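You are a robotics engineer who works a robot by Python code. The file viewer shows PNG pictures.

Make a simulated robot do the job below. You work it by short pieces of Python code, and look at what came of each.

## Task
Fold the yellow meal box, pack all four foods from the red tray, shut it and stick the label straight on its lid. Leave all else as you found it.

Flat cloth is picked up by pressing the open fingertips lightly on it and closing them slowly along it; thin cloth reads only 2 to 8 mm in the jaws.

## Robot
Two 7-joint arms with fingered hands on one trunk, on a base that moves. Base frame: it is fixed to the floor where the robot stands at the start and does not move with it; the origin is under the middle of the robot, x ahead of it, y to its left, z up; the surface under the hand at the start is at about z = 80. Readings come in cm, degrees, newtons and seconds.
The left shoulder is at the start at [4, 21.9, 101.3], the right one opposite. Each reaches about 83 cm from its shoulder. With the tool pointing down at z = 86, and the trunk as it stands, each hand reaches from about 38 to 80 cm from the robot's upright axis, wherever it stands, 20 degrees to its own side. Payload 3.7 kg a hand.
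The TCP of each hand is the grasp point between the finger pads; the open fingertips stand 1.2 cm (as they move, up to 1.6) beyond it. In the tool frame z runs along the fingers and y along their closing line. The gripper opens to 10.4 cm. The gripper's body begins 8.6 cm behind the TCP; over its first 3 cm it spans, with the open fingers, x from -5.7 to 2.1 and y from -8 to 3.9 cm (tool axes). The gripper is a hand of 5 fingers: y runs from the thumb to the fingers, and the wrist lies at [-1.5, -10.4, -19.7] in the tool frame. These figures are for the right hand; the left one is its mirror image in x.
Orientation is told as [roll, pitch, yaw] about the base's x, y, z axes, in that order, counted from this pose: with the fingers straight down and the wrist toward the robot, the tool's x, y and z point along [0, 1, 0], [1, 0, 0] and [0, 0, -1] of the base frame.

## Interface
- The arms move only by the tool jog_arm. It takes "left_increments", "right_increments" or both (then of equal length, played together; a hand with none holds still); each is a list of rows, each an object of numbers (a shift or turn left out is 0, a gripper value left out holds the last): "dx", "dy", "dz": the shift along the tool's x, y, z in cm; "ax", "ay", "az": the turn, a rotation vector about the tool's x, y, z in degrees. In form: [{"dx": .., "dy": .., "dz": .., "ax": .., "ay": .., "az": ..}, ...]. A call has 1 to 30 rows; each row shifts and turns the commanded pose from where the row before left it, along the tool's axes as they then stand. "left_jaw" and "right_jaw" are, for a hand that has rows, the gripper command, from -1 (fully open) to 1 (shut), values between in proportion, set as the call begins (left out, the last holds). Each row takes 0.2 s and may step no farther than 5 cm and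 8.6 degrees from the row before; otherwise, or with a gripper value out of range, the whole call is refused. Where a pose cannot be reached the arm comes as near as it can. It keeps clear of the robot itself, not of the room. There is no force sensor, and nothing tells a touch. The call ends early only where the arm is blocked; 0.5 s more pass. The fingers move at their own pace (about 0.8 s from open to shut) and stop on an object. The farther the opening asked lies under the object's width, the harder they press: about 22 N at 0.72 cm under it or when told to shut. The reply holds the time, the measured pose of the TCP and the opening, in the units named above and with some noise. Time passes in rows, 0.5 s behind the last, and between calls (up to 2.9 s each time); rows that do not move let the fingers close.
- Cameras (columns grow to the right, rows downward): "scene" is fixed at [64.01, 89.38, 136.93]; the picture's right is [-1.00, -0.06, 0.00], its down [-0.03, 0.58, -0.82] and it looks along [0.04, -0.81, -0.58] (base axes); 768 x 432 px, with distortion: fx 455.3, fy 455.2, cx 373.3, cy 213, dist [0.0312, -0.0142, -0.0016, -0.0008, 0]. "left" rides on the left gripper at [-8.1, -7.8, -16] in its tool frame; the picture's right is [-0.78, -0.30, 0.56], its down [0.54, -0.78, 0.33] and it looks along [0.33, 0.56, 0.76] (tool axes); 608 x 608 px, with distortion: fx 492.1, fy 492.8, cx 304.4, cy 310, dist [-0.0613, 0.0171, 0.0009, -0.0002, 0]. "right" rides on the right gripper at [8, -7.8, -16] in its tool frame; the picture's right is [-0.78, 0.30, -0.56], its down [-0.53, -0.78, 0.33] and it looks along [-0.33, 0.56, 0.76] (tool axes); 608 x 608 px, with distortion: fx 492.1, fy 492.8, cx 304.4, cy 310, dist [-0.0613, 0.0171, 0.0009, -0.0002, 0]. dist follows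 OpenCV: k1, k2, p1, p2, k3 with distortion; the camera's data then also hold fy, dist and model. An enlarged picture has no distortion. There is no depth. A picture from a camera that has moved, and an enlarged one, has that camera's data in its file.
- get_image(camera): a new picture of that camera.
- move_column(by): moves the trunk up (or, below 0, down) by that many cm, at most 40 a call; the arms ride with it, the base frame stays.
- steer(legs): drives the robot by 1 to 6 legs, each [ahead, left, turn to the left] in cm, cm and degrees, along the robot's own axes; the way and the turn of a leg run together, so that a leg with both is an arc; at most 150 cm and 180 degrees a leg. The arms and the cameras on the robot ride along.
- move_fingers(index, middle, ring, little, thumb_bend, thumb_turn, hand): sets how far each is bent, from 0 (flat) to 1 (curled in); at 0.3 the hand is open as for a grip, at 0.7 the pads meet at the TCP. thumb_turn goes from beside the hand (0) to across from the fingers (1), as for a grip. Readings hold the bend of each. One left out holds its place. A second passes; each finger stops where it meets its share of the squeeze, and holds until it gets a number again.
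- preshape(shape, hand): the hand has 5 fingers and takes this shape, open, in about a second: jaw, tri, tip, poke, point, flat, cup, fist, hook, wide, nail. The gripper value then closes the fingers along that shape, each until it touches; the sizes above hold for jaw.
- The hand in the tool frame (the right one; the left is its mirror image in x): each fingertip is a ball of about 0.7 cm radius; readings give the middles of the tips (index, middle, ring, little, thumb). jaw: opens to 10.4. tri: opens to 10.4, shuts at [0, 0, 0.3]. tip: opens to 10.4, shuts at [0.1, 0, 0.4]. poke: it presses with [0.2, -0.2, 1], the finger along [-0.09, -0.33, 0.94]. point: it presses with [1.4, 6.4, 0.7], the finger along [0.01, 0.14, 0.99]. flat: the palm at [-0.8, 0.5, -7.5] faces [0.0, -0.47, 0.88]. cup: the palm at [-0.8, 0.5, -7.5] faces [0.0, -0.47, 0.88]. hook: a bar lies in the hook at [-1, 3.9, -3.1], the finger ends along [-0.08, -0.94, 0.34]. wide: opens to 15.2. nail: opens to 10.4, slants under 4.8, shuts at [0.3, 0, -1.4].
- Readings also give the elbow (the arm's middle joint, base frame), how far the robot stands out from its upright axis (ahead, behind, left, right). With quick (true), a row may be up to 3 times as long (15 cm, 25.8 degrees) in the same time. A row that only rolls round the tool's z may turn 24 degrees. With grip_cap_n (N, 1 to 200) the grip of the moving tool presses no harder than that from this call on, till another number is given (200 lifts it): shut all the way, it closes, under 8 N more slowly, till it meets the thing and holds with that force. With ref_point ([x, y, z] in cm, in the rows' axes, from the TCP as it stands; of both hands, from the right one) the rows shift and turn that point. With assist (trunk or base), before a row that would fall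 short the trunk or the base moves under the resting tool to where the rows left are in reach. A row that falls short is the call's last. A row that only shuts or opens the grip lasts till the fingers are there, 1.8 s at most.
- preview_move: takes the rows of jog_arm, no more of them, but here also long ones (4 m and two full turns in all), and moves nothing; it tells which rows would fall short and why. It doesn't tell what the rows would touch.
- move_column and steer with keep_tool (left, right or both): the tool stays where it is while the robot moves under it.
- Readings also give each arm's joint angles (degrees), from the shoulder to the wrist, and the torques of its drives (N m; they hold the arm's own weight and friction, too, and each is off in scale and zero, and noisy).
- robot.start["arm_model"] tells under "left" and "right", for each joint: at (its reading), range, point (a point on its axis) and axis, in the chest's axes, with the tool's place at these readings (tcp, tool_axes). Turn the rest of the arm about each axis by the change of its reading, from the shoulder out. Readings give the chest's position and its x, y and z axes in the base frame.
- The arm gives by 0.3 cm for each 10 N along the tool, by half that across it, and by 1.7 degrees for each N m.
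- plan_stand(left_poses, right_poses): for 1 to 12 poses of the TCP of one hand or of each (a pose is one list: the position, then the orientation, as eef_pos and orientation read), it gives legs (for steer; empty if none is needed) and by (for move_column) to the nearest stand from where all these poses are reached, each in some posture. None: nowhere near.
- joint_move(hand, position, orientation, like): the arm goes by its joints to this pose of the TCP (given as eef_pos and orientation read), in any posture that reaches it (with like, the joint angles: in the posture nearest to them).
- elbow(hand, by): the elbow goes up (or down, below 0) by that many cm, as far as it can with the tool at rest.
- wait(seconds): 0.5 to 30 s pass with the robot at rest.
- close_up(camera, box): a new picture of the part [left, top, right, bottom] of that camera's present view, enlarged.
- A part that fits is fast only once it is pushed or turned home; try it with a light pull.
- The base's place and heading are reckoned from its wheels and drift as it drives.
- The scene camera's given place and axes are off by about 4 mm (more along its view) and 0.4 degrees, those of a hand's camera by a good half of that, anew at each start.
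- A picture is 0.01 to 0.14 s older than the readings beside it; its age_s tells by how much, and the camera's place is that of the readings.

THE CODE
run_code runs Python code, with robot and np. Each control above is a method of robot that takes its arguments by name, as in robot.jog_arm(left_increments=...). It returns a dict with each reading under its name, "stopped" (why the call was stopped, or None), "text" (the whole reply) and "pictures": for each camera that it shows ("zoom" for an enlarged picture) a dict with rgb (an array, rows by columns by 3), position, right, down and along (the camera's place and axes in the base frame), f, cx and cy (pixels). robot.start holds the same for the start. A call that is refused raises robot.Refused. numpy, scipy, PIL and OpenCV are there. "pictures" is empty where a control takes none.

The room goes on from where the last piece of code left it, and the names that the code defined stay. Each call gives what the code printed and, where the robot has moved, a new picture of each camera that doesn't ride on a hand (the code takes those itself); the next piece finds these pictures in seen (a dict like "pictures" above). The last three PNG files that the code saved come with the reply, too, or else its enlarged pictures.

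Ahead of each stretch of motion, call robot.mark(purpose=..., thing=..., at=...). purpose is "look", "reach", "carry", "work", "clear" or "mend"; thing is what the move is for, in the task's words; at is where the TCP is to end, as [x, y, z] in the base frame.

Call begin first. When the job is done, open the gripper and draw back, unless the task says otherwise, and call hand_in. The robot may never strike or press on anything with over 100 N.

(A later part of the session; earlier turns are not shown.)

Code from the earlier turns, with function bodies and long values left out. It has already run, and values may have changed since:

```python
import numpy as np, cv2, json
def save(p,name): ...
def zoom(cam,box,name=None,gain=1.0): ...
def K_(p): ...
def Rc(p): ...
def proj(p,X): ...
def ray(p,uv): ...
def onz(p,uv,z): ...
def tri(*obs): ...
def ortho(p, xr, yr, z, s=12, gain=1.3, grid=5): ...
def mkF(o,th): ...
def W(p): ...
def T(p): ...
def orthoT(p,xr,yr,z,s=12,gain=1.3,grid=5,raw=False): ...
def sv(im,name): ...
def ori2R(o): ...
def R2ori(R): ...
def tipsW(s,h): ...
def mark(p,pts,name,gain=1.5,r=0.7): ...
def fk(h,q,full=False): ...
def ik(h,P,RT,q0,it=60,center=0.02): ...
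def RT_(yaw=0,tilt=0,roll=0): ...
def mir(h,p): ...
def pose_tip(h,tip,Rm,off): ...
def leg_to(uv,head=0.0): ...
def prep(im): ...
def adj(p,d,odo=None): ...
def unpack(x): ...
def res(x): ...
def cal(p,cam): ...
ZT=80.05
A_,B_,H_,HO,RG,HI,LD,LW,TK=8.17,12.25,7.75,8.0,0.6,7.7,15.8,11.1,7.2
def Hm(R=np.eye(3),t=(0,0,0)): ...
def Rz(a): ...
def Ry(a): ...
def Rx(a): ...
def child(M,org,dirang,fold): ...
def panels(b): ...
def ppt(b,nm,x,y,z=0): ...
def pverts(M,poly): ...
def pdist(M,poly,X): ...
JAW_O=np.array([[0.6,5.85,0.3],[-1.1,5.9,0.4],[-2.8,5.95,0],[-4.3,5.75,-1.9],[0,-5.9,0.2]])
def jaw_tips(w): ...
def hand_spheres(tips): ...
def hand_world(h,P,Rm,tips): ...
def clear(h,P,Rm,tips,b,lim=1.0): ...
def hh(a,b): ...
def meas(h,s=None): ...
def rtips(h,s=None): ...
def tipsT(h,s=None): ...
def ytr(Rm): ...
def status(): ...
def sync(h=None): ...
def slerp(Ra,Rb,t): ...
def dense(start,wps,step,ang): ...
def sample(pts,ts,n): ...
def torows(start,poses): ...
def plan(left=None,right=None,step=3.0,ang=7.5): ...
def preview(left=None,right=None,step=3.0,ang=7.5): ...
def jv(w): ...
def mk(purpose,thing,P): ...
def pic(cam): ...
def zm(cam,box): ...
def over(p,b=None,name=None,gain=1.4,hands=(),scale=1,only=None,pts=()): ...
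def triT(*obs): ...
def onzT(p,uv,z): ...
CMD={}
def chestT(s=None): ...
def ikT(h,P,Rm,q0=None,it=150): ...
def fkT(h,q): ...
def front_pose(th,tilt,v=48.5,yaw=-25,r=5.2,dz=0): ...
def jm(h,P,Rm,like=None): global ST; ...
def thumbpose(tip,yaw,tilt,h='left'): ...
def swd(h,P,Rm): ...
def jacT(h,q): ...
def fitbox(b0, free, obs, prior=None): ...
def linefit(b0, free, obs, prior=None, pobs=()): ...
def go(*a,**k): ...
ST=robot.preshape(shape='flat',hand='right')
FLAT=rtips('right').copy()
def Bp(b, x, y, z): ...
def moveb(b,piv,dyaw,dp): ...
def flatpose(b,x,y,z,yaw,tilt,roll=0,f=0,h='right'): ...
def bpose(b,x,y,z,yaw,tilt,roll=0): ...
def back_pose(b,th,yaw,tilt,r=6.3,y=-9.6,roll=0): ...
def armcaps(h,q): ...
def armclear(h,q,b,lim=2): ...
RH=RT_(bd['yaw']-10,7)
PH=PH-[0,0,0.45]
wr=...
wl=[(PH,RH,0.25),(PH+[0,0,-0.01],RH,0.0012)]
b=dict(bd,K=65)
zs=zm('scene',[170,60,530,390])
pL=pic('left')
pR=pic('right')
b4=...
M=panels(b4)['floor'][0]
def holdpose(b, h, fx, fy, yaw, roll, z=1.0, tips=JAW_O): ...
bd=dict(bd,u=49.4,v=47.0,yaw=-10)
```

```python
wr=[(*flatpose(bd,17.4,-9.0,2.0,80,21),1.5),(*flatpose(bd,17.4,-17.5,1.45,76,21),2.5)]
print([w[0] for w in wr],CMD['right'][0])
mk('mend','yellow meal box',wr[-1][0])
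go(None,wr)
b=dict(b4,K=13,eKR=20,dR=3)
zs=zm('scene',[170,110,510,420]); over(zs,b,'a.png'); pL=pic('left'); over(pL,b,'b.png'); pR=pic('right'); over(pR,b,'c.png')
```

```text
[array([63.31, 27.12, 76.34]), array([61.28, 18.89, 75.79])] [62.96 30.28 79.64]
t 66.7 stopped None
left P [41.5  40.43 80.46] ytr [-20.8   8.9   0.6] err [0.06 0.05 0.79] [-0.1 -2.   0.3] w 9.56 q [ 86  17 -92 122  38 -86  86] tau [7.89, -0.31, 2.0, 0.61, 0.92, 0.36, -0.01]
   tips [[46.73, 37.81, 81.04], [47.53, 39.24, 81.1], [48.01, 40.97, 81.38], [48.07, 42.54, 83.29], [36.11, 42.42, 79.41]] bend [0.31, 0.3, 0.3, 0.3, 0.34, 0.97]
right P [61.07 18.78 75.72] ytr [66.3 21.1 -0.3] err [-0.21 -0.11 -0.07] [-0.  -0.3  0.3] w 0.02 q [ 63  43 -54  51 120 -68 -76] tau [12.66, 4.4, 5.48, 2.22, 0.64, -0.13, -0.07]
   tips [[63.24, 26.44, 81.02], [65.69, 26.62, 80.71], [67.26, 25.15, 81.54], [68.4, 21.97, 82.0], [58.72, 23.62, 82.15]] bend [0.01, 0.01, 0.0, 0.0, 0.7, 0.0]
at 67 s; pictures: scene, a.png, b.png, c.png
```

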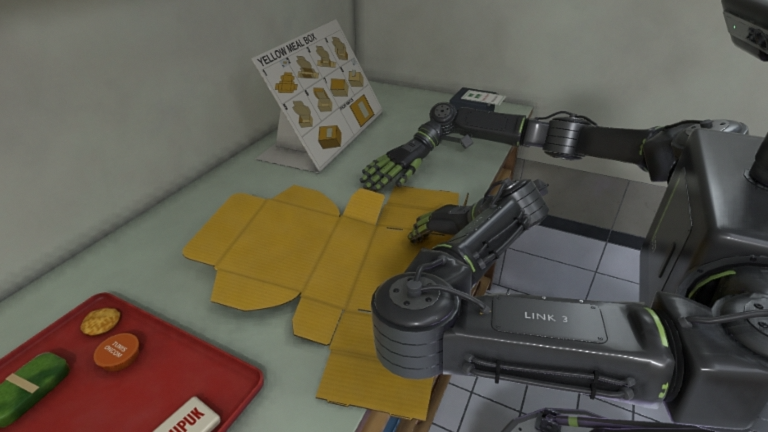

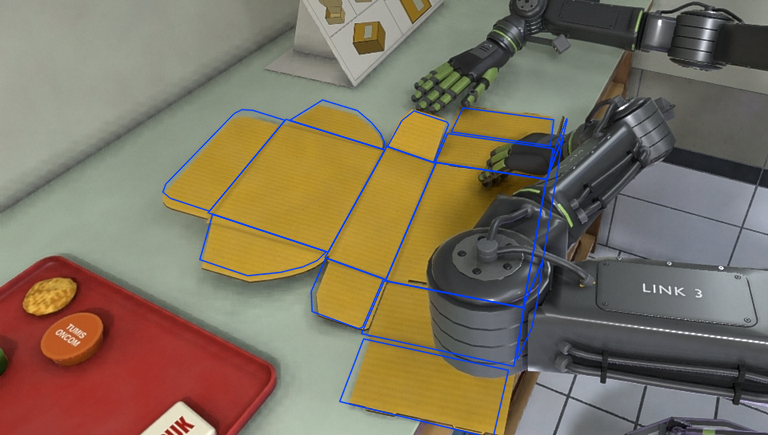

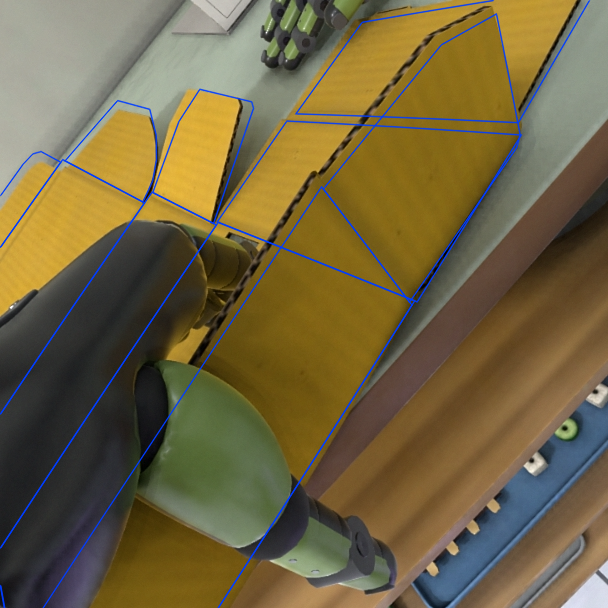

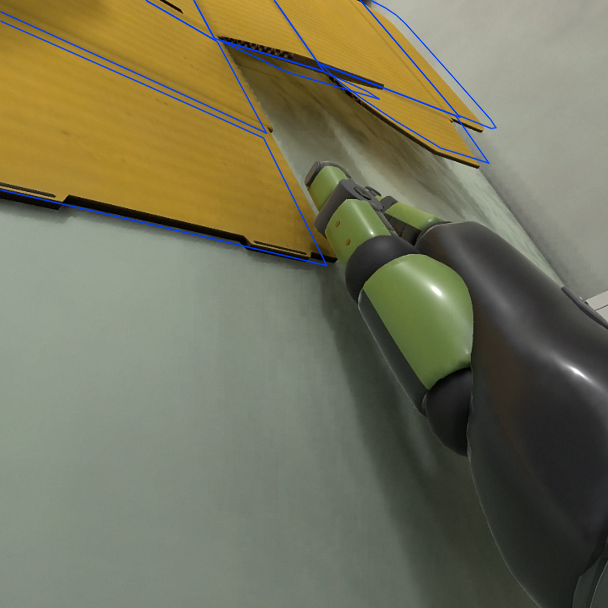

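```python
print(rtips('right')-FLAT, ST['right_shape'])
b5=fitbox(dict(b4,K=11,dR=3,eKR=25,z=ZT+0.1,pitch=0,roll=0),['u','v','yaw','K','L','F','dR','eKR'],[
 (zs,'dL',7,-12.8,(201,266)),(zs,'dL',7,-6.9,(250,280)),(zs,'eKL',7.75,-6.1,(313,314)),(zs,'iL',HI,-7.6,(344,404)),
 (zs,'dR',7,12.8,(321,105)),(zs,'iR',HI,7.6,(465,108)),(zs,'L',LD,LW,(209,217)),
 (pL,'dR',7,12.8,(118,111)),(pL,'dR',7,6.9,(151,119)),(pL,'eKR',7.75,6.1,(188,89)),(pL,'eKR',7.75,.65,(239,98)),(pL,'F',H_,12.05,(312,172)),(pL,'eFR',7.75,-6.1,(490,6)),(pR,'oR',HO,8.3,(272,129))],prior=dict(K=30,L=3,dR=10,eKR=30))
over(zs,b5,'a.png')
HW=holdpose(b5,'left',-2.6,-9,-76,21,z=0.55)
P0,R0l=CMD['left']
wl=[(P0+[0,0,4],R0l,2.5),(np.array([42.5,42.5,90.3]),RT_(-35,2,5),2.5),(HW[0]+[-1.5,0,8.5],slerp(RT_(-35,2,5),HW[1],0.75)),(HW[0]+[0,0,2],HW[1],2.5),(*HW,0.7)]
for P,Rm in plan(wl)['left']: print(P,clear('left',P,Rm,JAW_O,b5,1))
HW2=holdpose(bd,'left',-2.6,-9,-76,21,z=0.55)
preview(wl+[HW2],None)
```

```text
[[-0.1  -0.32  0.32]
 [ 0.   -0.34  0.59]
 [ 0.08  0.18 -0.03]
 [-0.06  0.55 -0.53]
 [-0.72  0.23 -0.13]] flat
{'u': 46.64, 'v': 48.42, 'yaw': 12.35, 'K': 12.43, 'L': -2.27, 'F': 80.72, 'dR': -2.06, 'eKR': 25.01} res cm [0.11 0.08 0.23 0.13 0.1  0.64 0.1  0.24 0.15 0.09 0.04 0.24 0.09 0.23]
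[41.43 40.38 82.03] {'F': ('thumb_p', 0.1)}
[41.54 40.59 84.34] {'F': ('thumb_p', 0.4)}
[41.9  41.3  86.56] {'F': ('thumb_m', 0.1)}
[42.26 42.02 88.78] {'F': ('thumb_tip', -0.2)}
[42.49 42.69 90.22] {}
[42.46 43.28 89.98] {}
[42.42 43.87 89.73] {}
[42.39 44.46 89.49] {}
[42.84 44.54 87.48] {}
[43.37 44.54 85.18] {}
[43.89 44.54 82.93] {'F': ('thumb_p', 0.7)}
[43.89 44.54 82.27] {'floor': ('thumb_tip', 0.9), 'F': ('thumb_p', 0.4)}
[43.89 44.54 81.61] {'floor': ('thumb_tip', 0.3), 'F': ('thumb_p', 0.1), 'table': ('thumb_tip', 0.5)}
[43.89 44.54 80.95] {'floor': ('thumb_tip', -0.4), 'F': ('thumb_p', -0.2), 'table': ('thumb_tip', -0.2)}
rows 17 every row is in reach
left fingertips at the last pose, as now bent (base frame): [[56.8, 17.8, 80.6], [58.3, 17.1, 81.1], [59.6, 16.6, 82.1], [60.4, 16.7, 84.4], [61.2, 28.6, 80.8]]
at 70 s; pictures: scene, a.png
```

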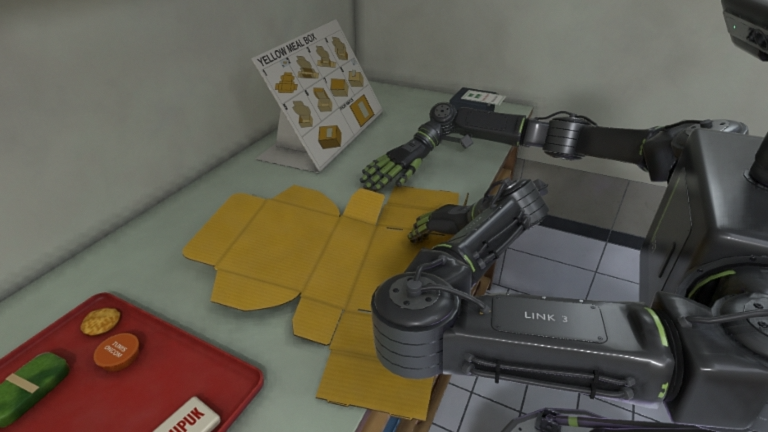

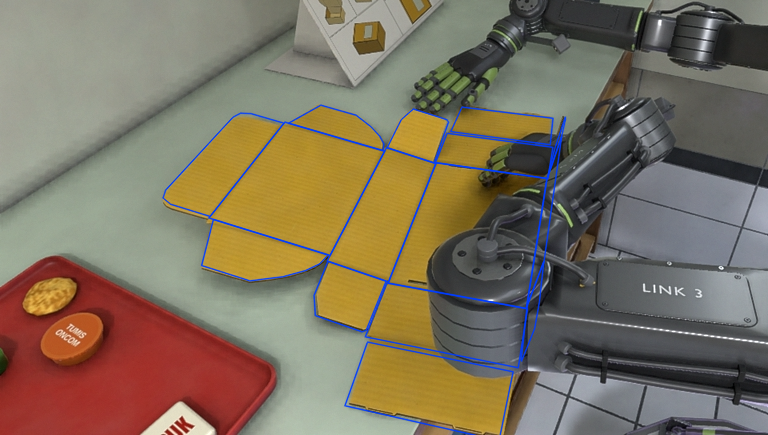

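```python
wl=[(P0+[-0.6,0,3],R0l,2.5),(np.array([40.9,41,90.2]),RT_(-25,4,2),3),(HW[0]+[-1.0,0,8.8],slerp(RT_(-25,4,2),HW[1],0.8)),(HW[0]+[0.3,0,2],HW[1],2.5),(*HW,0.7)]
print([clear('left',P,Rm,JAW_O,b5,0.3) for P,Rm in plan(wl)['left']])
mk('mend','yellow meal box',HW[0])
FLAT=rtips('right').copy()
go(wl,[(CMD['right'][0]+[0,0,0.35],CMD['right'][1])])
zs=zm('scene',[170,110,510,420]); over(zs,b5,'a.png'); pL=pic('left'); over(pL,b5,'b.png')
```

```text
[{}, {}, {}, {}, {}, {}, {}, {}, {}, {}, {}, {}, {'F': ('thumb_p', 0.2)}, {'floor': ('thumb_tip', -0.4), 'F': ('thumb_p', -0.2), 'table': ('thumb_tip', -0.2)}]
t 72.9 stopped None
left P [43.86 44.5  81.5 ] ytr [-62.8   1.8  21. ] err [-0.03 -0.05  0.55] [-0.3 -0.1  0.7] w 10.17 q [ 87  29 -90 121  50 -66  30] tau [9.39, 0.36, 2.75, -0.15, -0.51, -0.16, -0.43]
   tips [[46.05, 39.05, 81.21], [47.57, 39.72, 81.73], [48.88, 40.37, 82.66], [49.39, 40.93, 85.02], [41.09, 49.85, 81.18]] bend [0.3, 0.3, 0.3, 0.3, 0.33, 0.96]
right P [61.08 18.94 75.98] ytr [66.3 21.1 -0.3] err [-0.2   0.06 -0.16] [-0.  -0.3  0.3] w 0.02 q [ 63  43 -54  51 119 -68 -75] tau [12.52, 3.92, 4.76, 1.51, 0.64, -0.18, -0.09]
   tips [[63.13, 26.66, 81.17], [65.72, 26.86, 81.02], [67.26, 25.31, 81.8], [68.33, 22.01, 82.17], [58.73, 23.79, 82.41]] bend [0.01, 0.01, 0.0, 0.0, 0.7, 0.0]
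at 73 s; pictures: scene, a.png, b.png
```

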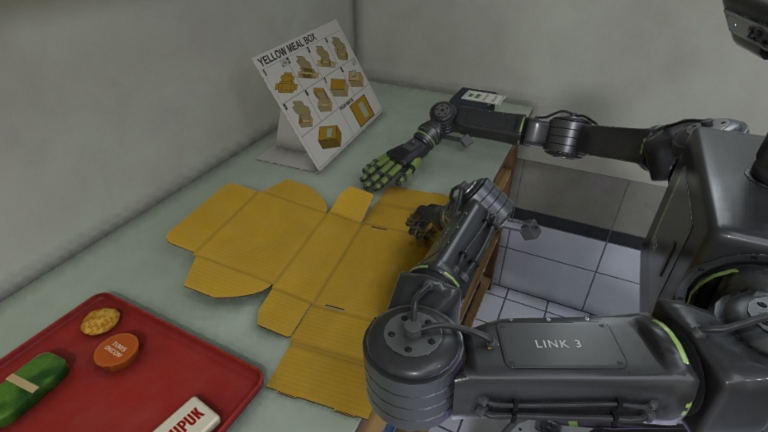

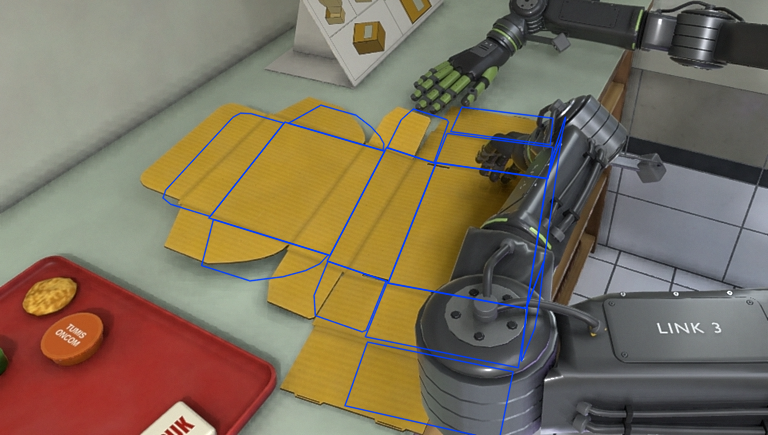

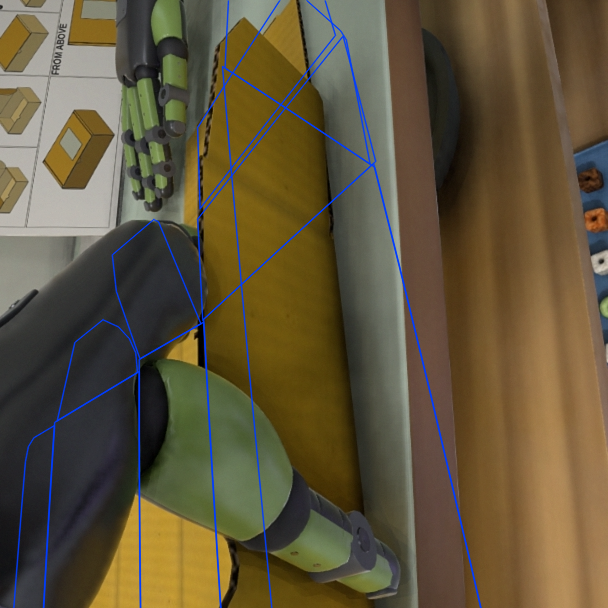

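```python
over(zs,None,'a.png')
b6=fitbox(dict(b5,u=51,yaw=3),['u','v','yaw','K','F'],[
 (zs,'dL',7,-12.8,(164,245)),(zs,'dL',7,-6.9,(211,268)),(zs,'eKL',7.75,-6.1,(267,301)),(zs,'iL',HI,-7.6,(281,388)),
 (zs,'dR',7,12.8,(307,97)),(zs,'L',LD,LW,(178,208)),(pL,'eFR',7.75,-6.1,(244,18)),(pL,'eFR',7.75,-.65,(321,95))],prior=dict(K=5))
over(zs,b6,'b.png'); over(pL,b6,'c.png',only=['F','eFR','floor'])
M=panels(b6)['floor'][0]
print((tipsT('left')-M[:3,3])@M[:3,:3]); print(clear('left',*meas('left'),rtips('left'),b6,2))
```

```text
{'u': 50.85, 'v': 50.03, 'yaw': 7.75, 'K': 12.29, 'F': 68.29} res cm [0.23 0.53 0.08 0.27 0.15 0.78 0.15 0.46]
[[ -6.23 -10.23   1.06]
 [ -4.64  -9.77   1.58]
 [ -3.25  -9.3    2.51]
 [ -2.67  -8.81   4.87]
 [ -9.69   1.14   1.03]]
{'floor': ('index_tip', 0.3), 'F': ('thumb_p', -0.7), 'eFR': ('index_p', 1.8), 'oR': ('index_tip', 1.5), 'table': ('thumb_tip', 0.4)}
at 73 s; pictures: a.png, b.png, c.png
```

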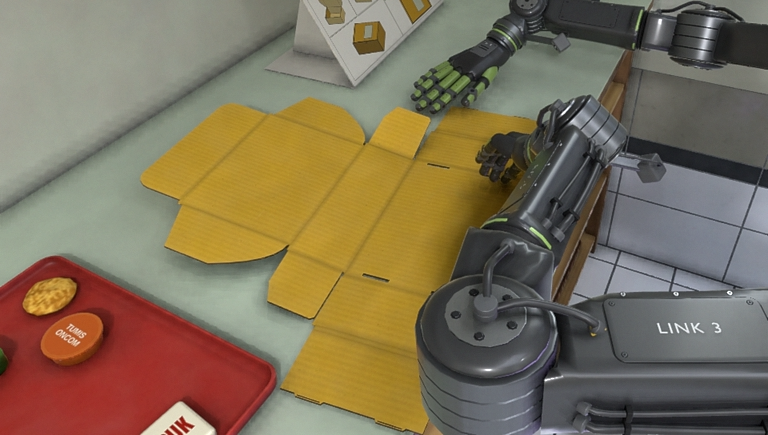

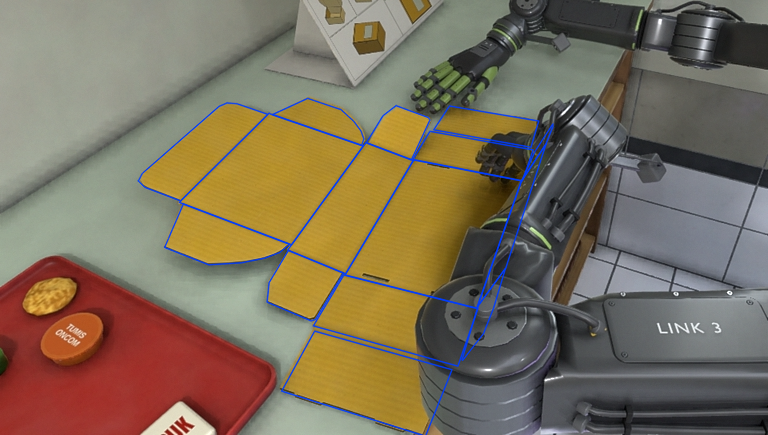

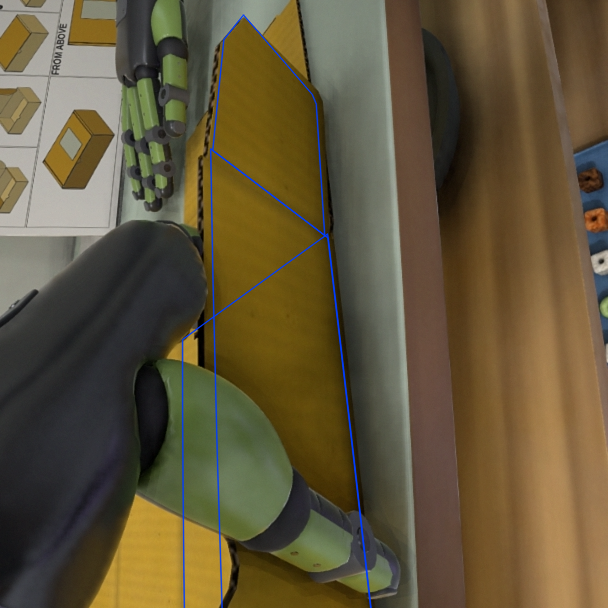

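```python
b6['F']=80
P0,R0l=CMD['left']
HW=holdpose(b6,'left',-2.0,-8.5,-78,19,z=0.55)
wl=[(P0+[-0.3,0,2.5],R0l,1.5),(P0+[-0.8,0,11.5],R0l,2.5),(P0+[-0.5,0,12],R0l,0.6),(HW[0]+[0,0,11.3],HW[1],2.5)]
for P,Rm in plan(wl)['left']: print(P,clear('left',P,Rm,JAW_O,b6,1.5))
mk('mend','yellow meal box',wl[-1][0])
go(wl,None)
zs=zm('scene',[170,110,510,420]); over(zs,b6,'a.png'); pL=pic('left'); over(pL,b6,'b.png')
```

```text
[43.72 44.54 82.37] {'floor': ('index_tip', 1.1), 'F': ('index_p', -0.9), 'table': ('thumb_tip', 1.2)}
[43.55 44.54 84.01] {'F': ('index_p', -0.7)}
[43.42 44.54 86.38] {'F': ('thumb_tip', -0.2)}
[43.29 44.54 88.75] {'F': ('thumb_tip', -0.1)}
[43.16 44.54 91.13] {}
[43.21 44.54 92.67] {}
[44.27 44.97 92.83] {}
[46.4  46.   92.53] {}
[48.52 47.02 92.23] {}
t 75.2 stopped None
left P [48.49 47.08 92.21] ytr [-70.3   1.5  19.3] err [-0.03  0.06 -0.02] [ 0.1 -0.3 -0.1] w 10.07 q [ 97  33 -80 108  79 -64   3] tau [14.2, 0.39, 7.4, -0.18, -0.6, 0.68, 0.2]
   tips [[49.97, 41.42, 91.89], [51.57, 41.88, 92.37], [52.98, 42.36, 93.26], [53.63, 42.86, 95.6], [46.61, 52.64, 91.86]] bend [0.31, 0.3, 0.3, 0.3, 0.31, 0.97]
right P [61.01 18.79 76.  ] ytr [66.3 21.1 -0.2] err [-0.27 -0.09 -0.14] [ 0.  -0.2  0.3] w 0.02 q [ 64  44 -56  52 121 -67 -76] tau [11.72, 4.96, 5.04, 2.03, 0.63, -0.08, -0.03]
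   tips [[63.17, 26.51, 81.3], [65.65, 26.72, 81.03], [67.2, 25.16, 81.81], [68.27, 21.86, 82.18], [58.67, 23.64, 82.44]] bend [0.01, 0.01, 0.0, 0.0, 0.7, 0.0]
at 75 s; pictures: scene, a.png, b.png
```

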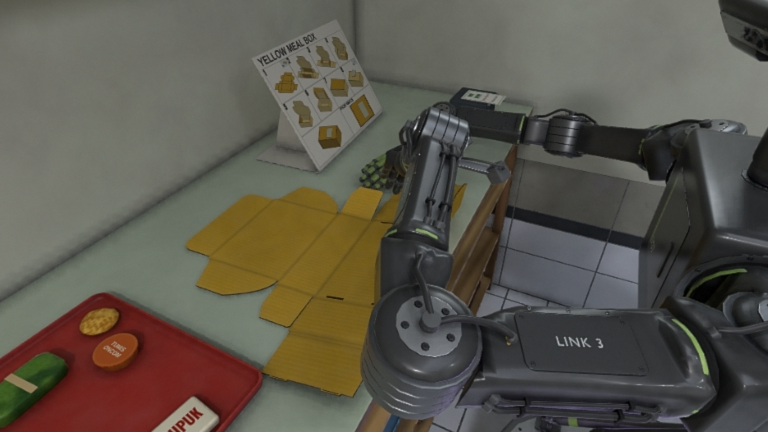

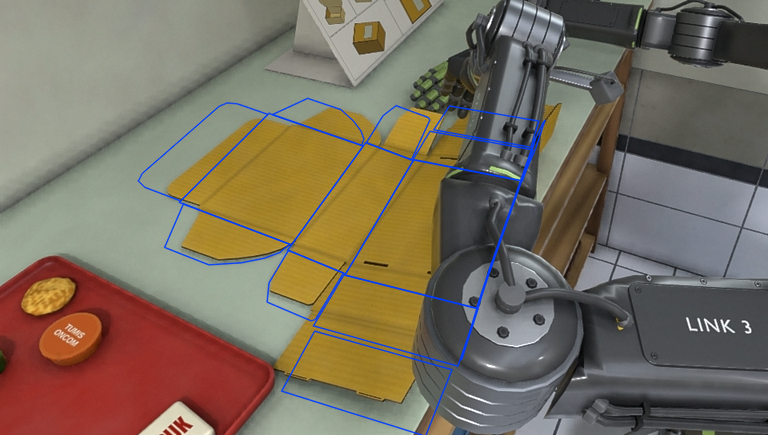

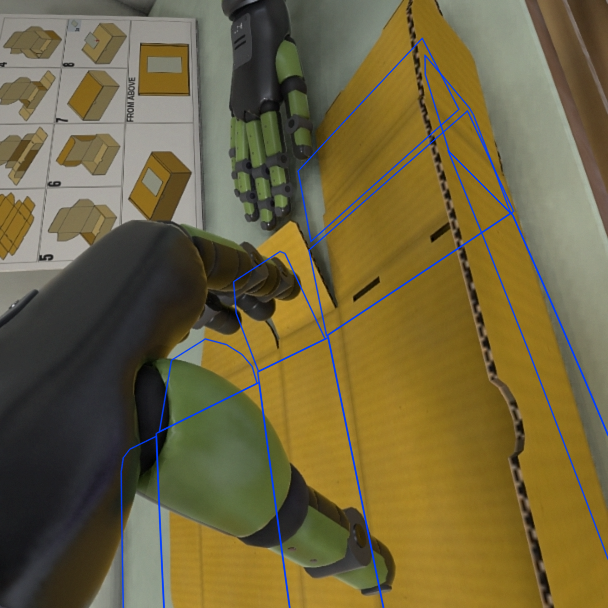

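```python
zs=zm('scene',[170,110,510,420]); over(zs,None,'a.png'); pL=pic('left')
b7=linefit(dict(b6,pitch=10,z=81.6),['u','v','yaw','K','F','pitch','z','roll'],[(pL,'F',(H_,-12),(H_,12),[(455,222),(488,365),(535,552)])],pobs=[
 (zs,'dL',7,-12.8,(181,245)),(zs,'dL',7,-6.9,(220,260)),(zs,'eKL',7.75,-6.1,(271,290)),(zs,'iL',HI,-7.6,(275,368)),(zs,'iL',HI,7.6,(402,401)),
 (zs,'dR',7,12.8,(326,109)),(pL,'eKR',7.75,.65,(295,221)),(pL,'floor',A_,-B_,(335,307)),(pL,'floor',2.65,-11.68,(432,239)),(pL,'floor',-2.65,-11.68,(432,239))][:-2]+[(pL,'floor',-2.65,-11.68,(432,239)),(pL,'floor',2.65,-11.68,(378,280))],prior=dict(K=5))
over(zs,b7,'b.png'); over(pL,b7,'c.png')
print(ppt(b7,'floor',A_,0),ppt(b7,'floor',-A_,0),ppt(b7,'T',TK,0),ppt(b7,'F',H_,0))
```

```text
{'u': 51.37, 'v': 48.17, 'yaw': 3.43, 'K': 14.52, 'F': 69.82, 'pitch': 11.0, 'z': 80.63, 'roll': 0.4} res cm [ 0.17 -0.04 -0.08  0.01  0.04 -0.11 -0.14 -0.19 -0.02 -0.01  0.04  0.15  0.03  0.12  0.02 -0.13  0.2   0.33 -0.25 -0.24  0.05  0.12 -0.09]
[59.37 48.65 79.07] [43.36 47.69 82.19] [90.05 50.44 80.05] [42.13 47.56 89.84]
at 75 s; pictures: a.png, b.png, c.png
```

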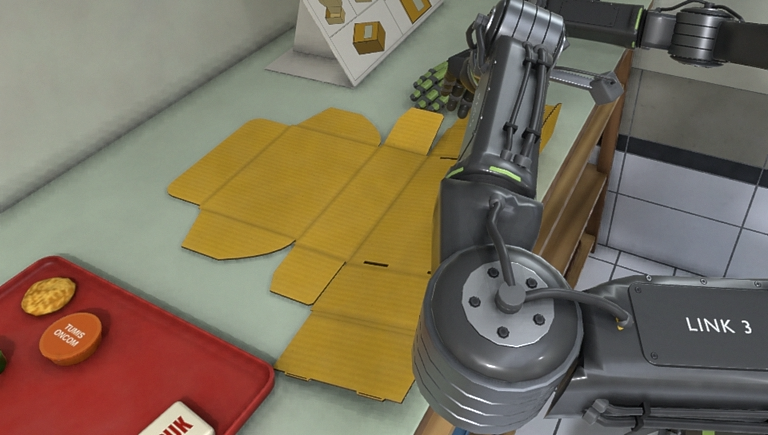

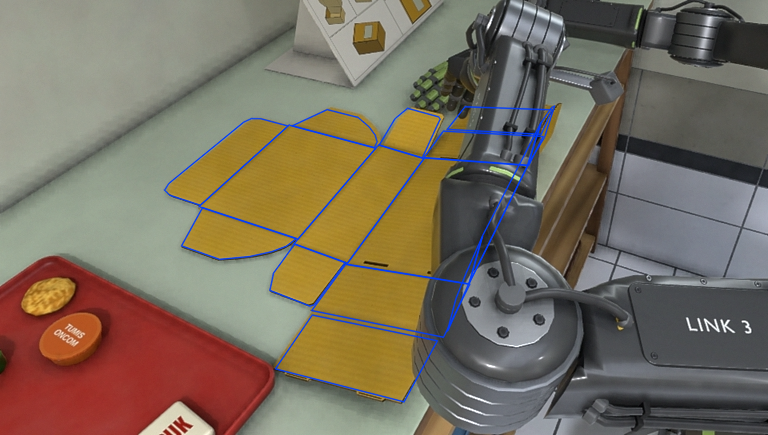

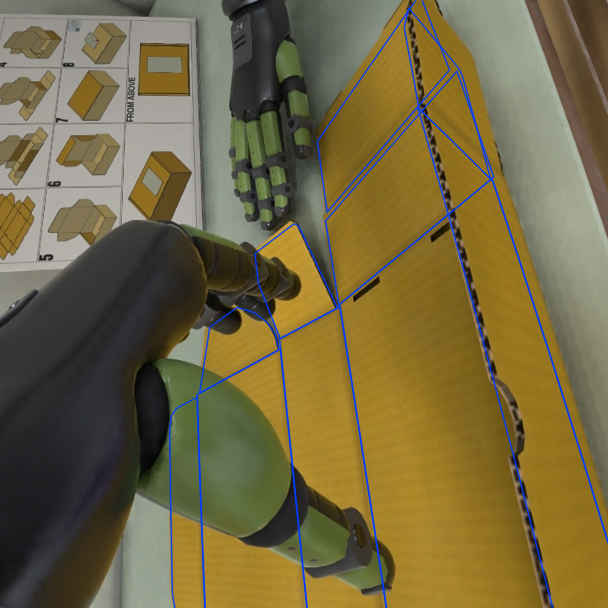

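```python
_pan=panels
def panels(b):
    if b.get('rock'): b=dict(b,z=ZT+0.1+A_*np.sin(np.radians(abs(b['pitch']))))
    return _pan(b)
b7=linefit(dict(b7,rock=1,roll=0),['u','v','yaw','K','F','pitch'],[(pL,'F',(H_,-12),(H_,12),[(455,222),(488,365),(535,552)])],pobs=[
 (zs,'dL',7,-12.8,(181,245)),(zs,'dL',7,-6.9,(220,260)),(zs,'eKL',7.75,-6.1,(271,290)),(zs,'iL',HI,-7.6,(275,368)),(zs,'iL',HI,7.6,(402,401)),
 (zs,'dR',7,12.8,(326,109)),(pL,'eKR',7.75,.65,(295,221)),(pL,'floor',A_,-B_,(335,307)),(zs,'eFR',7.75,-6.1,(560,102))],prior=dict(K=5))
over(zs,b7,'b.png'); over(pL,b7,'c.png')
print(ppt(b7,'floor',A_,0),ppt(b7,'floor',-A_,0),ppt(b7,'T',TK,0),ppt(b7,'F',H_,0))
```

```text
{'u': 50.71, 'v': 48.78, 'yaw': 2.91, 'K': 13.8, 'F': 67.47, 'pitch': 12.0} res cm [ 0.11 -0.07 -0.09  0.03  0.2  -0.1  -0.06 -0.2  -0.02 -0.12  0.09  0.14  0.08  0.52 -0.12 -0.61  0.04  0.02 -0.19 -0.01 -0.19]
[58.69 49.19 80.15] [42.73 48.38 83.55] [89.4  50.75 80.21] [41.32 48.31 91.17]
at 75 s; pictures: b.png, c.png
```

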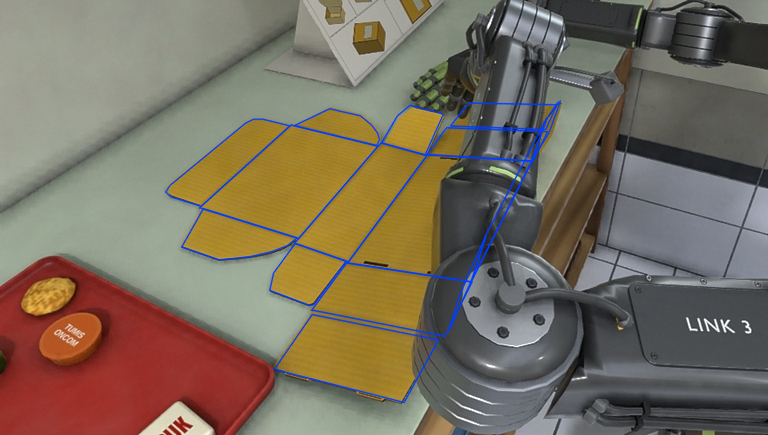

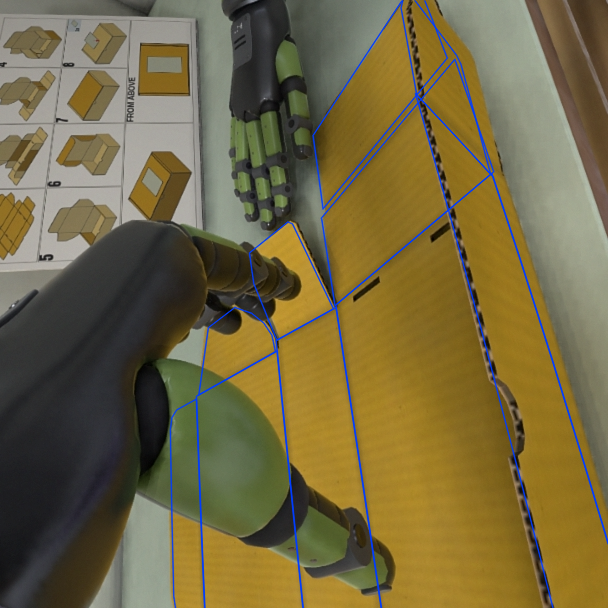

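```python
b8=dict(b7,u=50.55,v=48.78,yaw=2.9,pitch=0,roll=0,z=ZT+0.1,rock=0,F=70,K=12.4)
HW=holdpose(b8,'left',-2.0,-8.5,-78,19,z=0.55)
for dz,pit in [(8,12),(5,12),(2.6,12),(1.3,6),(0.4,0)]: print(dz,clear('left',HW[0]+[0,0,dz],HW[1],JAW_O,dict(b8,pitch=pit,rock=1),1.5))
mk('reach','yellow meal box',HW[0])
go([(HW[0]+[0,0,3.5],HW[1],2.5),(HW[0]+[0,0,1],HW[1],1.2),(*HW,0.6)],None)
zs=zm('scene',[170,110,510,420]); over(zs,b8,'a.png'); pL=pic('left'); over(pL,b8,'b.png')
```

```text
8 {}
5 {'F': ('thumb_p', 1.3)}
2.6 {'floor': ('thumb_tip', -0.3), 'F': ('thumb_p', 0.3)}
1.3 {'floor': ('thumb_tip', -0.4), 'F': ('thumb_p', 1.3), 'table': ('thumb_tip', 1.1)}
0.4 {'floor': ('thumb_tip', -0.0), 'table': ('thumb_tip', 0.2)}
t 77.0 stopped None
left P [47.9  46.01 81.18] ytr [-75.    1.2  19.3] err [-0.08  0.03  0.25] [ 0.4 -0.2  0.2] w 10.04 q [ 85  33 -86 110  66 -54   2] tau [12.33, -0.21, 5.68, 0.61, -0.21, 0.49, 0.08]
   tips [[48.92, 40.25, 80.83], [50.55, 40.57, 81.31], [51.99, 40.94, 82.2], [52.68, 41.37, 84.54], [46.51, 51.84, 80.98]] bend [0.3, 0.3, 0.3, 0.3, 0.32, 0.98]
right P [60.97 18.78 76.01] ytr [66.3 21.1 -0.3] err [-0.31 -0.11 -0.13] [-0.  -0.3  0.3] w 0.02 q [ 64  43 -56  52 121 -67 -76] tau [12.14, 3.99, 5.1, 1.26, 0.63, -0.24, -0.13]
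   tips [[63.13, 26.49, 81.31], [65.62, 26.7, 81.05], [67.16, 25.15, 81.83], [68.23, 21.84, 82.2], [58.62, 23.62, 82.44]] bend [0.01, 0.01, 0.0, 0.0, 0.7, 0.0]
at 77 s; pictures: scene, a.png, b.png
```

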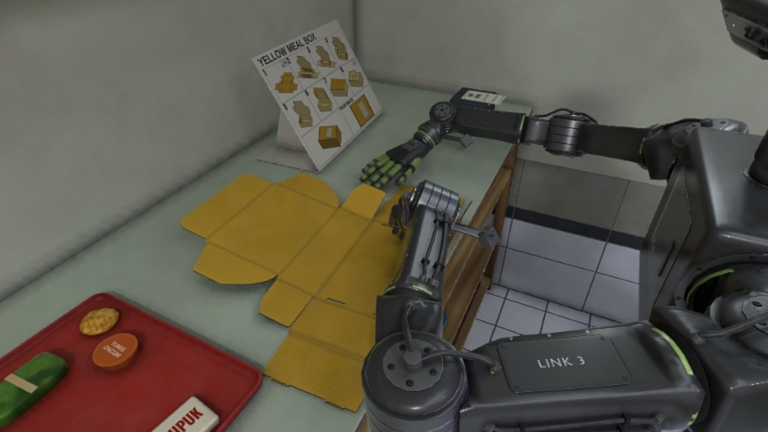

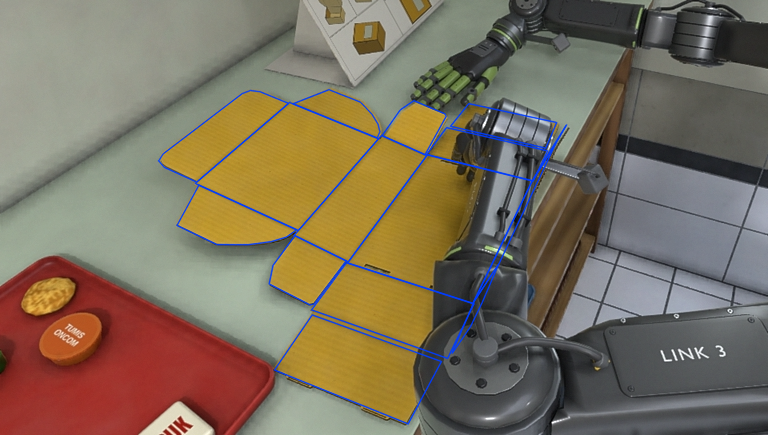

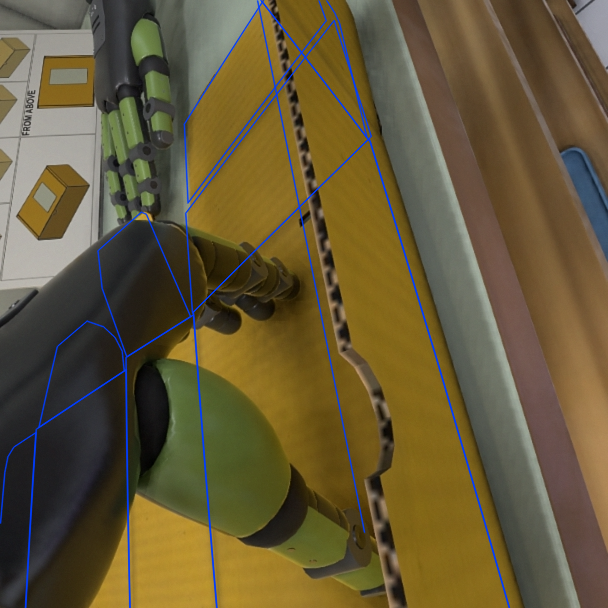

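```python
def carry_pose(pose,ba,bb):
    ca=np.array([ba['u'],ba['v'],0]); cb=np.array([bb['u'],bb['v'],0]); Rr=Rz(bb['yaw']-ba['yaw'])
    return cb+Rr@(pose[0]-ca),Rr@pose[1]
HP=(HW[0]-[0,0,0.45],HW[1])
bd=dict(b8,u=49.6,v=46.6,yaw=-10)
wl=[(*HP,0.45),(*carry_pose(HP,b8,dict(b8,u=50.0,v=47.0,yaw=1)),1.2),(*carry_pose(HP,b8,bd),1.2)]
for t in np.linspace(0,1,5): print(clear('right',*meas('right'),rtips('right'),dict(b8,u=50,v=47,yaw=1-11*t),2))
mk('carry','yellow meal box',wl[-1][0])
go(wl,None,ang=2.5)
zs=zm('scene',[170,110,510,420]); over(zs,bd,'a.png'); pL=pic('left'); over(pL,bd,'b.png'); pR=pic('right'); over(pR,bd,'c.png')
```

```text
{'iR': ('thumb_p', 1.4), 'table': ('middle_tip', 0.3)}
{'iR': ('thumb_p', 1.6), 'table': ('middle_tip', 0.3)}
{'table': ('middle_tip', 0.3)}
{'dR': ('middle_tip', 2.0), 'table': ('middle_tip', 0.3)}
{'dR': ('ring_tip', 0.8), 'table': ('middle_tip', 0.3)}
t 78.8 stopped None
left P [46.63 44.39 81.21] ytr [-87.4   1.4  19.7] err [ 0.16 -0.06  0.73] [ 0.1 -0.7  0.6] w 10.14 q [ 84  32 -86 109  76 -51 -15] tau [8.17, -0.06, 1.95, 1.44, 0.31, -0.57, -0.02]
   tips [[46.27, 38.53, 80.8], [48.04, 38.51, 81.37], [49.52, 38.56, 82.27], [50.28, 38.84, 84.61], [46.34, 50.56, 80.93]] bend [0.31, 0.3, 0.3, 0.3, 0.27, 0.96]
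right P [60.96 18.78 76.02] ytr [66.3 21.1 -0.3] err [-0.32 -0.1  -0.12] [-0.  -0.3  0.3] w 0.02 q [ 64  43 -56  52 121 -68 -76] tau [12.36, 3.74, 5.26, 1.25, 0.6, -0.17, -0.09]
   tips [[63.12, 26.5, 81.32], [65.6, 26.71, 81.06], [67.14, 25.15, 81.84], [68.21, 21.85, 82.21], [58.61, 23.63, 82.45]] bend [0.01, 0.01, 0.0, 0.0, 0.7, 0.0]
at 79 s; pictures: scene, a.png, b.png, c.png
```

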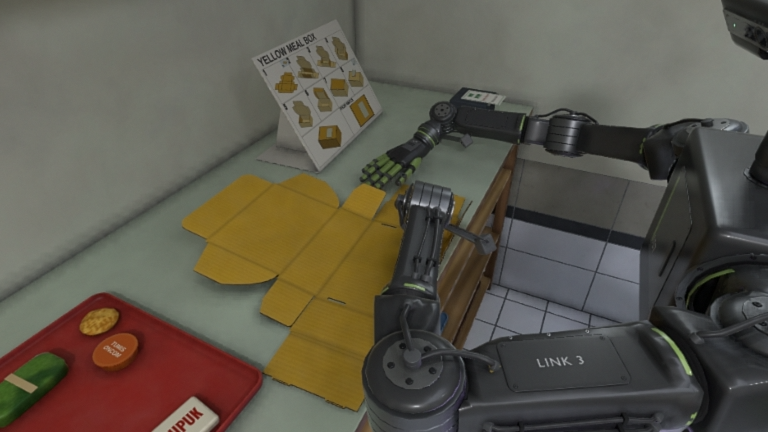

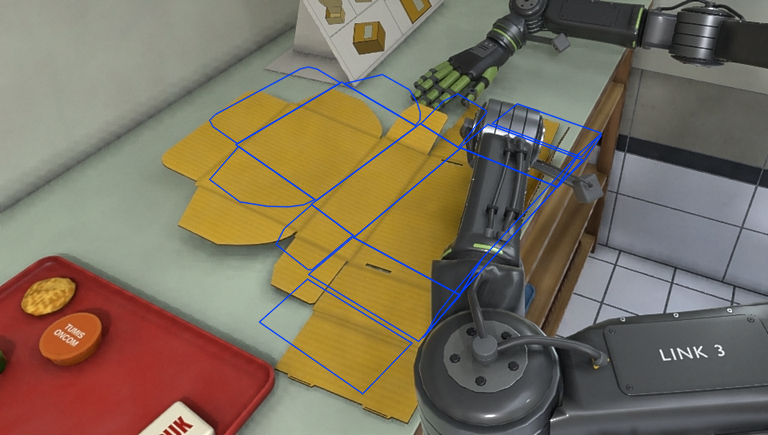

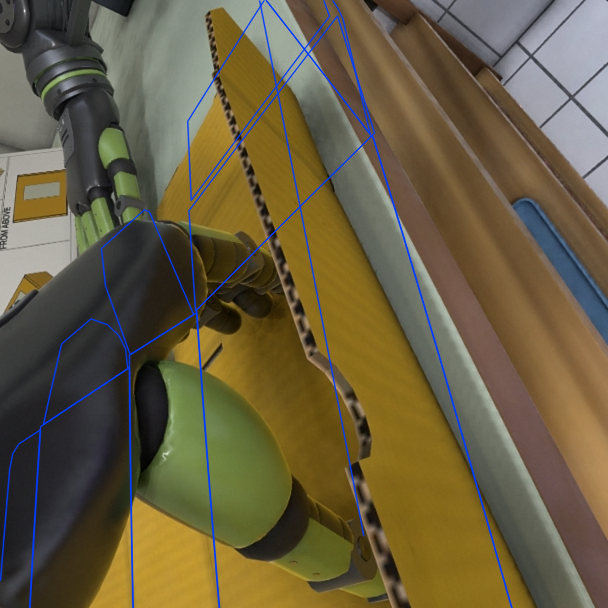

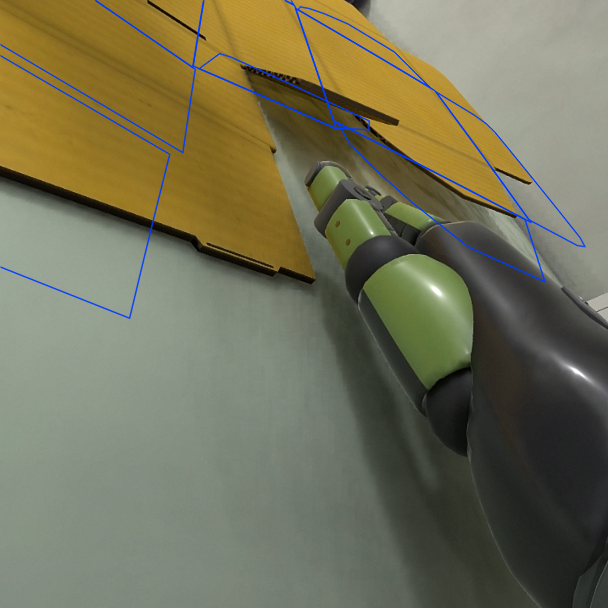

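```python
bd=linefit(dict(b8),['u','v','yaw','K','F'],[(pL,'F',(H_,-12),(H_,12),[(260,200),(307,340),(385,560)])],pobs=[
 (zs,'dL',7,-12.8,(178,225)),(zs,'dL',7,-6.9,(218,245)),(zs,'eKL',7.75,-6.1,(271,284)),(zs,'iL',HI,-7.6,(274,368)),(zs,'iL',HI,7.6,(407,421)),
 (zs,'dR',7,12.8,(331,91)),(pR,'iR',HI,7.6,(314,280))],prior=dict(K=5))
def cardgap(h,P,Rm,tips):
    X,r,N=hand_world(h,P,Rm,tips); d=np.hypot(np.maximum(79.8+0.3*(X[:,2]-ZT)-X[:,0],0),np.maximum(X[:,1]-25.3,0))-r; return round(float(d.min()),1)
_ch=chestT
def plan_check_right(poses,du=0,dv=0):
    q=None
    for lab,(P,Rm),b in poses:
        Ps=P-[du,dv,0]; q,e=ikT('right',Ps,Rm,q)
        print(lab,P,swd('right',Ps,Rm),np.round(q).astype(int),round(e,1),clear('right',P,Rm,FLAT,b,1.0),'card',cardgap('right',P,Rm,FLAT),hh(('left',*meas('left'),rtips('left')),('right',P,Rm,FLAT))[0])
ps=[(y,flatpose(bd,15.5,y,2.2,70,23,f=4),dict(bd,K=K)) for y,K in [(-25,12.4),(-19,12.4),(-15,14),(-12,18),(-9.3,22)]]
ps+=[(th,back_pose(bd,th,yaw,tilt,r=r,y=-9.3),dict(bd,K=th)) for th,yaw,tilt,r in [(35,72,23,7.7),(50,75,22,8.2),(70,79,20,8.8),(90,82,18,9.2),(110,84,17,9.3),(125,85,16,9.3),(140,85,15,9.3)]]
plan_check_right(ps,du=6.5)
for th in [120,125,130,135,140]: print('   ',th,{k:v for k,v in clear('left',*meas('left'),rtips('left'),dict(bd,K=th),1).items() if k not in('floor','table')})
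```

```text
{'u': 50.31, 'v': 48.79, 'yaw': 2.35, 'K': 11.41, 'F': 68.17} res cm [ 0.03 -0.02 -0.01  0.08  0.1   0.02 -0.05 -0.16 -0.07 -0.    0.11 -0.01  0.29  0.06 -0.04  0.08  0.32]
-25 [69.71 20.09 75.69] 60.2 [ 70  31 -52  27 119 -80 -89] 0.0 {'table': ('middle_tip', 0.2)} card 3.1 20.6
-19 [69.46 26.08 75.69] 58.2 [ 65  31 -50  43 114 -72 -78] 0.0 {'dR': ('ring_m', -0.1), 'table': ('middle_tip', 0.2)} card 5.3 17.0
-15 [69.3  30.08 75.69] 57.2 [ 63  29 -49  49 111 -68 -73] 0.0 {'eKR': ('thumb_tip', 0.2), 'L': ('index_tip', 1.0), 'dR': ('little_m', -0.9), 'table': ('middle_tip', 0.2)} card 6.5 15.4
-12 [69.17 33.08 75.69] 56.6 [ 61  27 -48  52 107 -65 -69] 0.0 {'K': ('thumb_tip', -0.6), 'eKR': ('thumb_tip', -0.6), 'L': ('index_m', 0.0), 'dR': ('index_p', -0.9), 'table': ('middle_tip', 0.2)} card 7.7 14.6
-9.3 [69.06 35.77 75.69] 56.2 [ 61  25 -48  54 104 -64 -66] 0.0 {'K': ('thumb_m', -0.3), 'eKR': ('thumb_m', -0.2), 'L': ('index_p', -0.4), 'dR': ('palm', -1.3), 'table': ('middle_tip', 0.2)} card 8.8 12.1
35 [68.71 35.86 77.27] 56.1 [ 62  25 -46  54 104 -67 -66] 0.0 {'K': ('thumb_m', -0.2), 'eKR': ('thumb_m', -0.1), 'L': ('thumb_m', -0.1), 'dR': ('palm', -1.3)} card 9.4 12.7
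50 [68.04 35.87 79.35] 56.0 [ 64  25 -46  55 103 -71 -65] 0.0 {'K': ('thumb_m', 0.1), 'eKR': ('thumb_m', 0.2), 'L': ('thumb_m', -0.1), 'dR': ('palm', -1.3)} card 10.4 13.1
70 [66.19 35.8  81.73] 55.0 [ 66  26 -46  59 103 -75 -62] 0.0 {'K': ('thumb_tip', 0.5), 'eKR': ('thumb_m', 0.8), 'L': ('thumb_m', -0.0), 'dR': ('palm', -0.5)} card 12.5 11.5
90 [63.43 35.65 83.1 ] 53.0 [ 65  29 -46  67 103 -78 -58] 0.0 {'K': ('thumb_tip', 0.9), 'L': ('thumb_tip', -0.0), 'dR': ('thumb_m', 0.2)} card 15.4 9.0
110 [60.33 35.54 83.01] 50.5 [ 63  33 -46  76 104 -78 -55] 0.0 {'K': ('thumb_tip', 0.9), 'L': ('thumb_tip', -0.0), 'dR': ('thumb_m', 0.3)} card 18.2 5.8
125 [58.14 35.4  82.17] 48.6 [ 60  36 -46  82 104 -77 -53] 0.0 {'K': ('thumb_tip', 0.9), 'L': ('thumb_tip', -0.0), 'dR': ('thumb_m', 0.3)} card 20.1 3.4
140 [56.19 35.22 80.78] 46.8 [ 57  38 -47  88 103 -75 -51] 0.0 {'K': ('thumb_m', 0.9), 'L': ('thumb_tip', -0.0), 'dR': ('thumb_m', 0.3)} card 21.6 1.2
    120 {'L': ('wrist', -0.3), 'T': ('wrist', -0.6)}
    125 {'L': ('wrist', -2.1), 'T': ('wrist', -2.9), 'dL': ('wrist', 0.1)}
    130 {'L': ('wrist', -3.4), 'T': ('wrist', -5.2), 'dL': ('wrist', -0.6)}
    135 {'L': ('flange', -4.4), 'T': ('wrist', -5.1), 'dL': ('wrist', -0.6), 'dR': ('little_p', 0.9)}
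    140 {'L': ('flange', -3.1), 'T': ('wrist', -2.9), 'dL': ('wrist', 0.2), 'dR': ('little_m', 0.4)}
at 79 s; pictures: none, as the robot has not moved
```

```python
mk('reach','yellow meal box',CMD['right'][0]+[7,0,0])
ST=robot.steer(legs=[[7,0,0]],keep_tool='left'); print(ST['robot x, y, heading'],ST['stopped'],T(ST['chest position']))
sync('right'); status()
zs=zm('scene',[170,110,510,420]); over(zs,bd,'a.png'); pL=pic('left'); over(pL,bd,'b.png'); pR=pic('right'); over(pR,bd,'c.png')
```

```text
[24.4, 39.4, -23.1] None [  7.01  45.85 101.18]
t 81.4 stopped None
left P [46.33 44.22 81.31] ytr [-87.7   2.   19.7] err [-0.14 -0.23  0.83] [-0.5 -0.7  0.1] w 9.42 q [ 85  35 -87 124  67 -54   0] tau [7.31, 0.99, 0.27, 0.28, 0.57, -1.06, 0.07]
   tips [[46.17, 38.87, 80.86], [47.68, 38.33, 81.53], [49.17, 38.37, 82.43], [49.92, 38.67, 84.77], [46.19, 50.1, 81.1]] bend [0.34, 0.3, 0.3, 0.3, 0.36, 0.98]
right P [67.8  18.91 75.91] ytr [66.3 21.1 -0.3] err [0. 0. 0.] [0. 0. 0.] w 0.02 q [ 64  43 -56  52 121 -68 -76] tau [12.05, 3.66, 5.08, 1.68, 0.61, -0.16, -0.04]
   tips [[69.96, 26.63, 81.21], [72.45, 26.83, 80.95], [73.99, 25.28, 81.73], [75.06, 21.98, 82.1], [65.45, 23.76, 82.34]] bend [0.01, 0.01, 0.0, 0.0, 0.7, 0.0]
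at 82 s; pictures: scene, a.png, b.png, c.png
```

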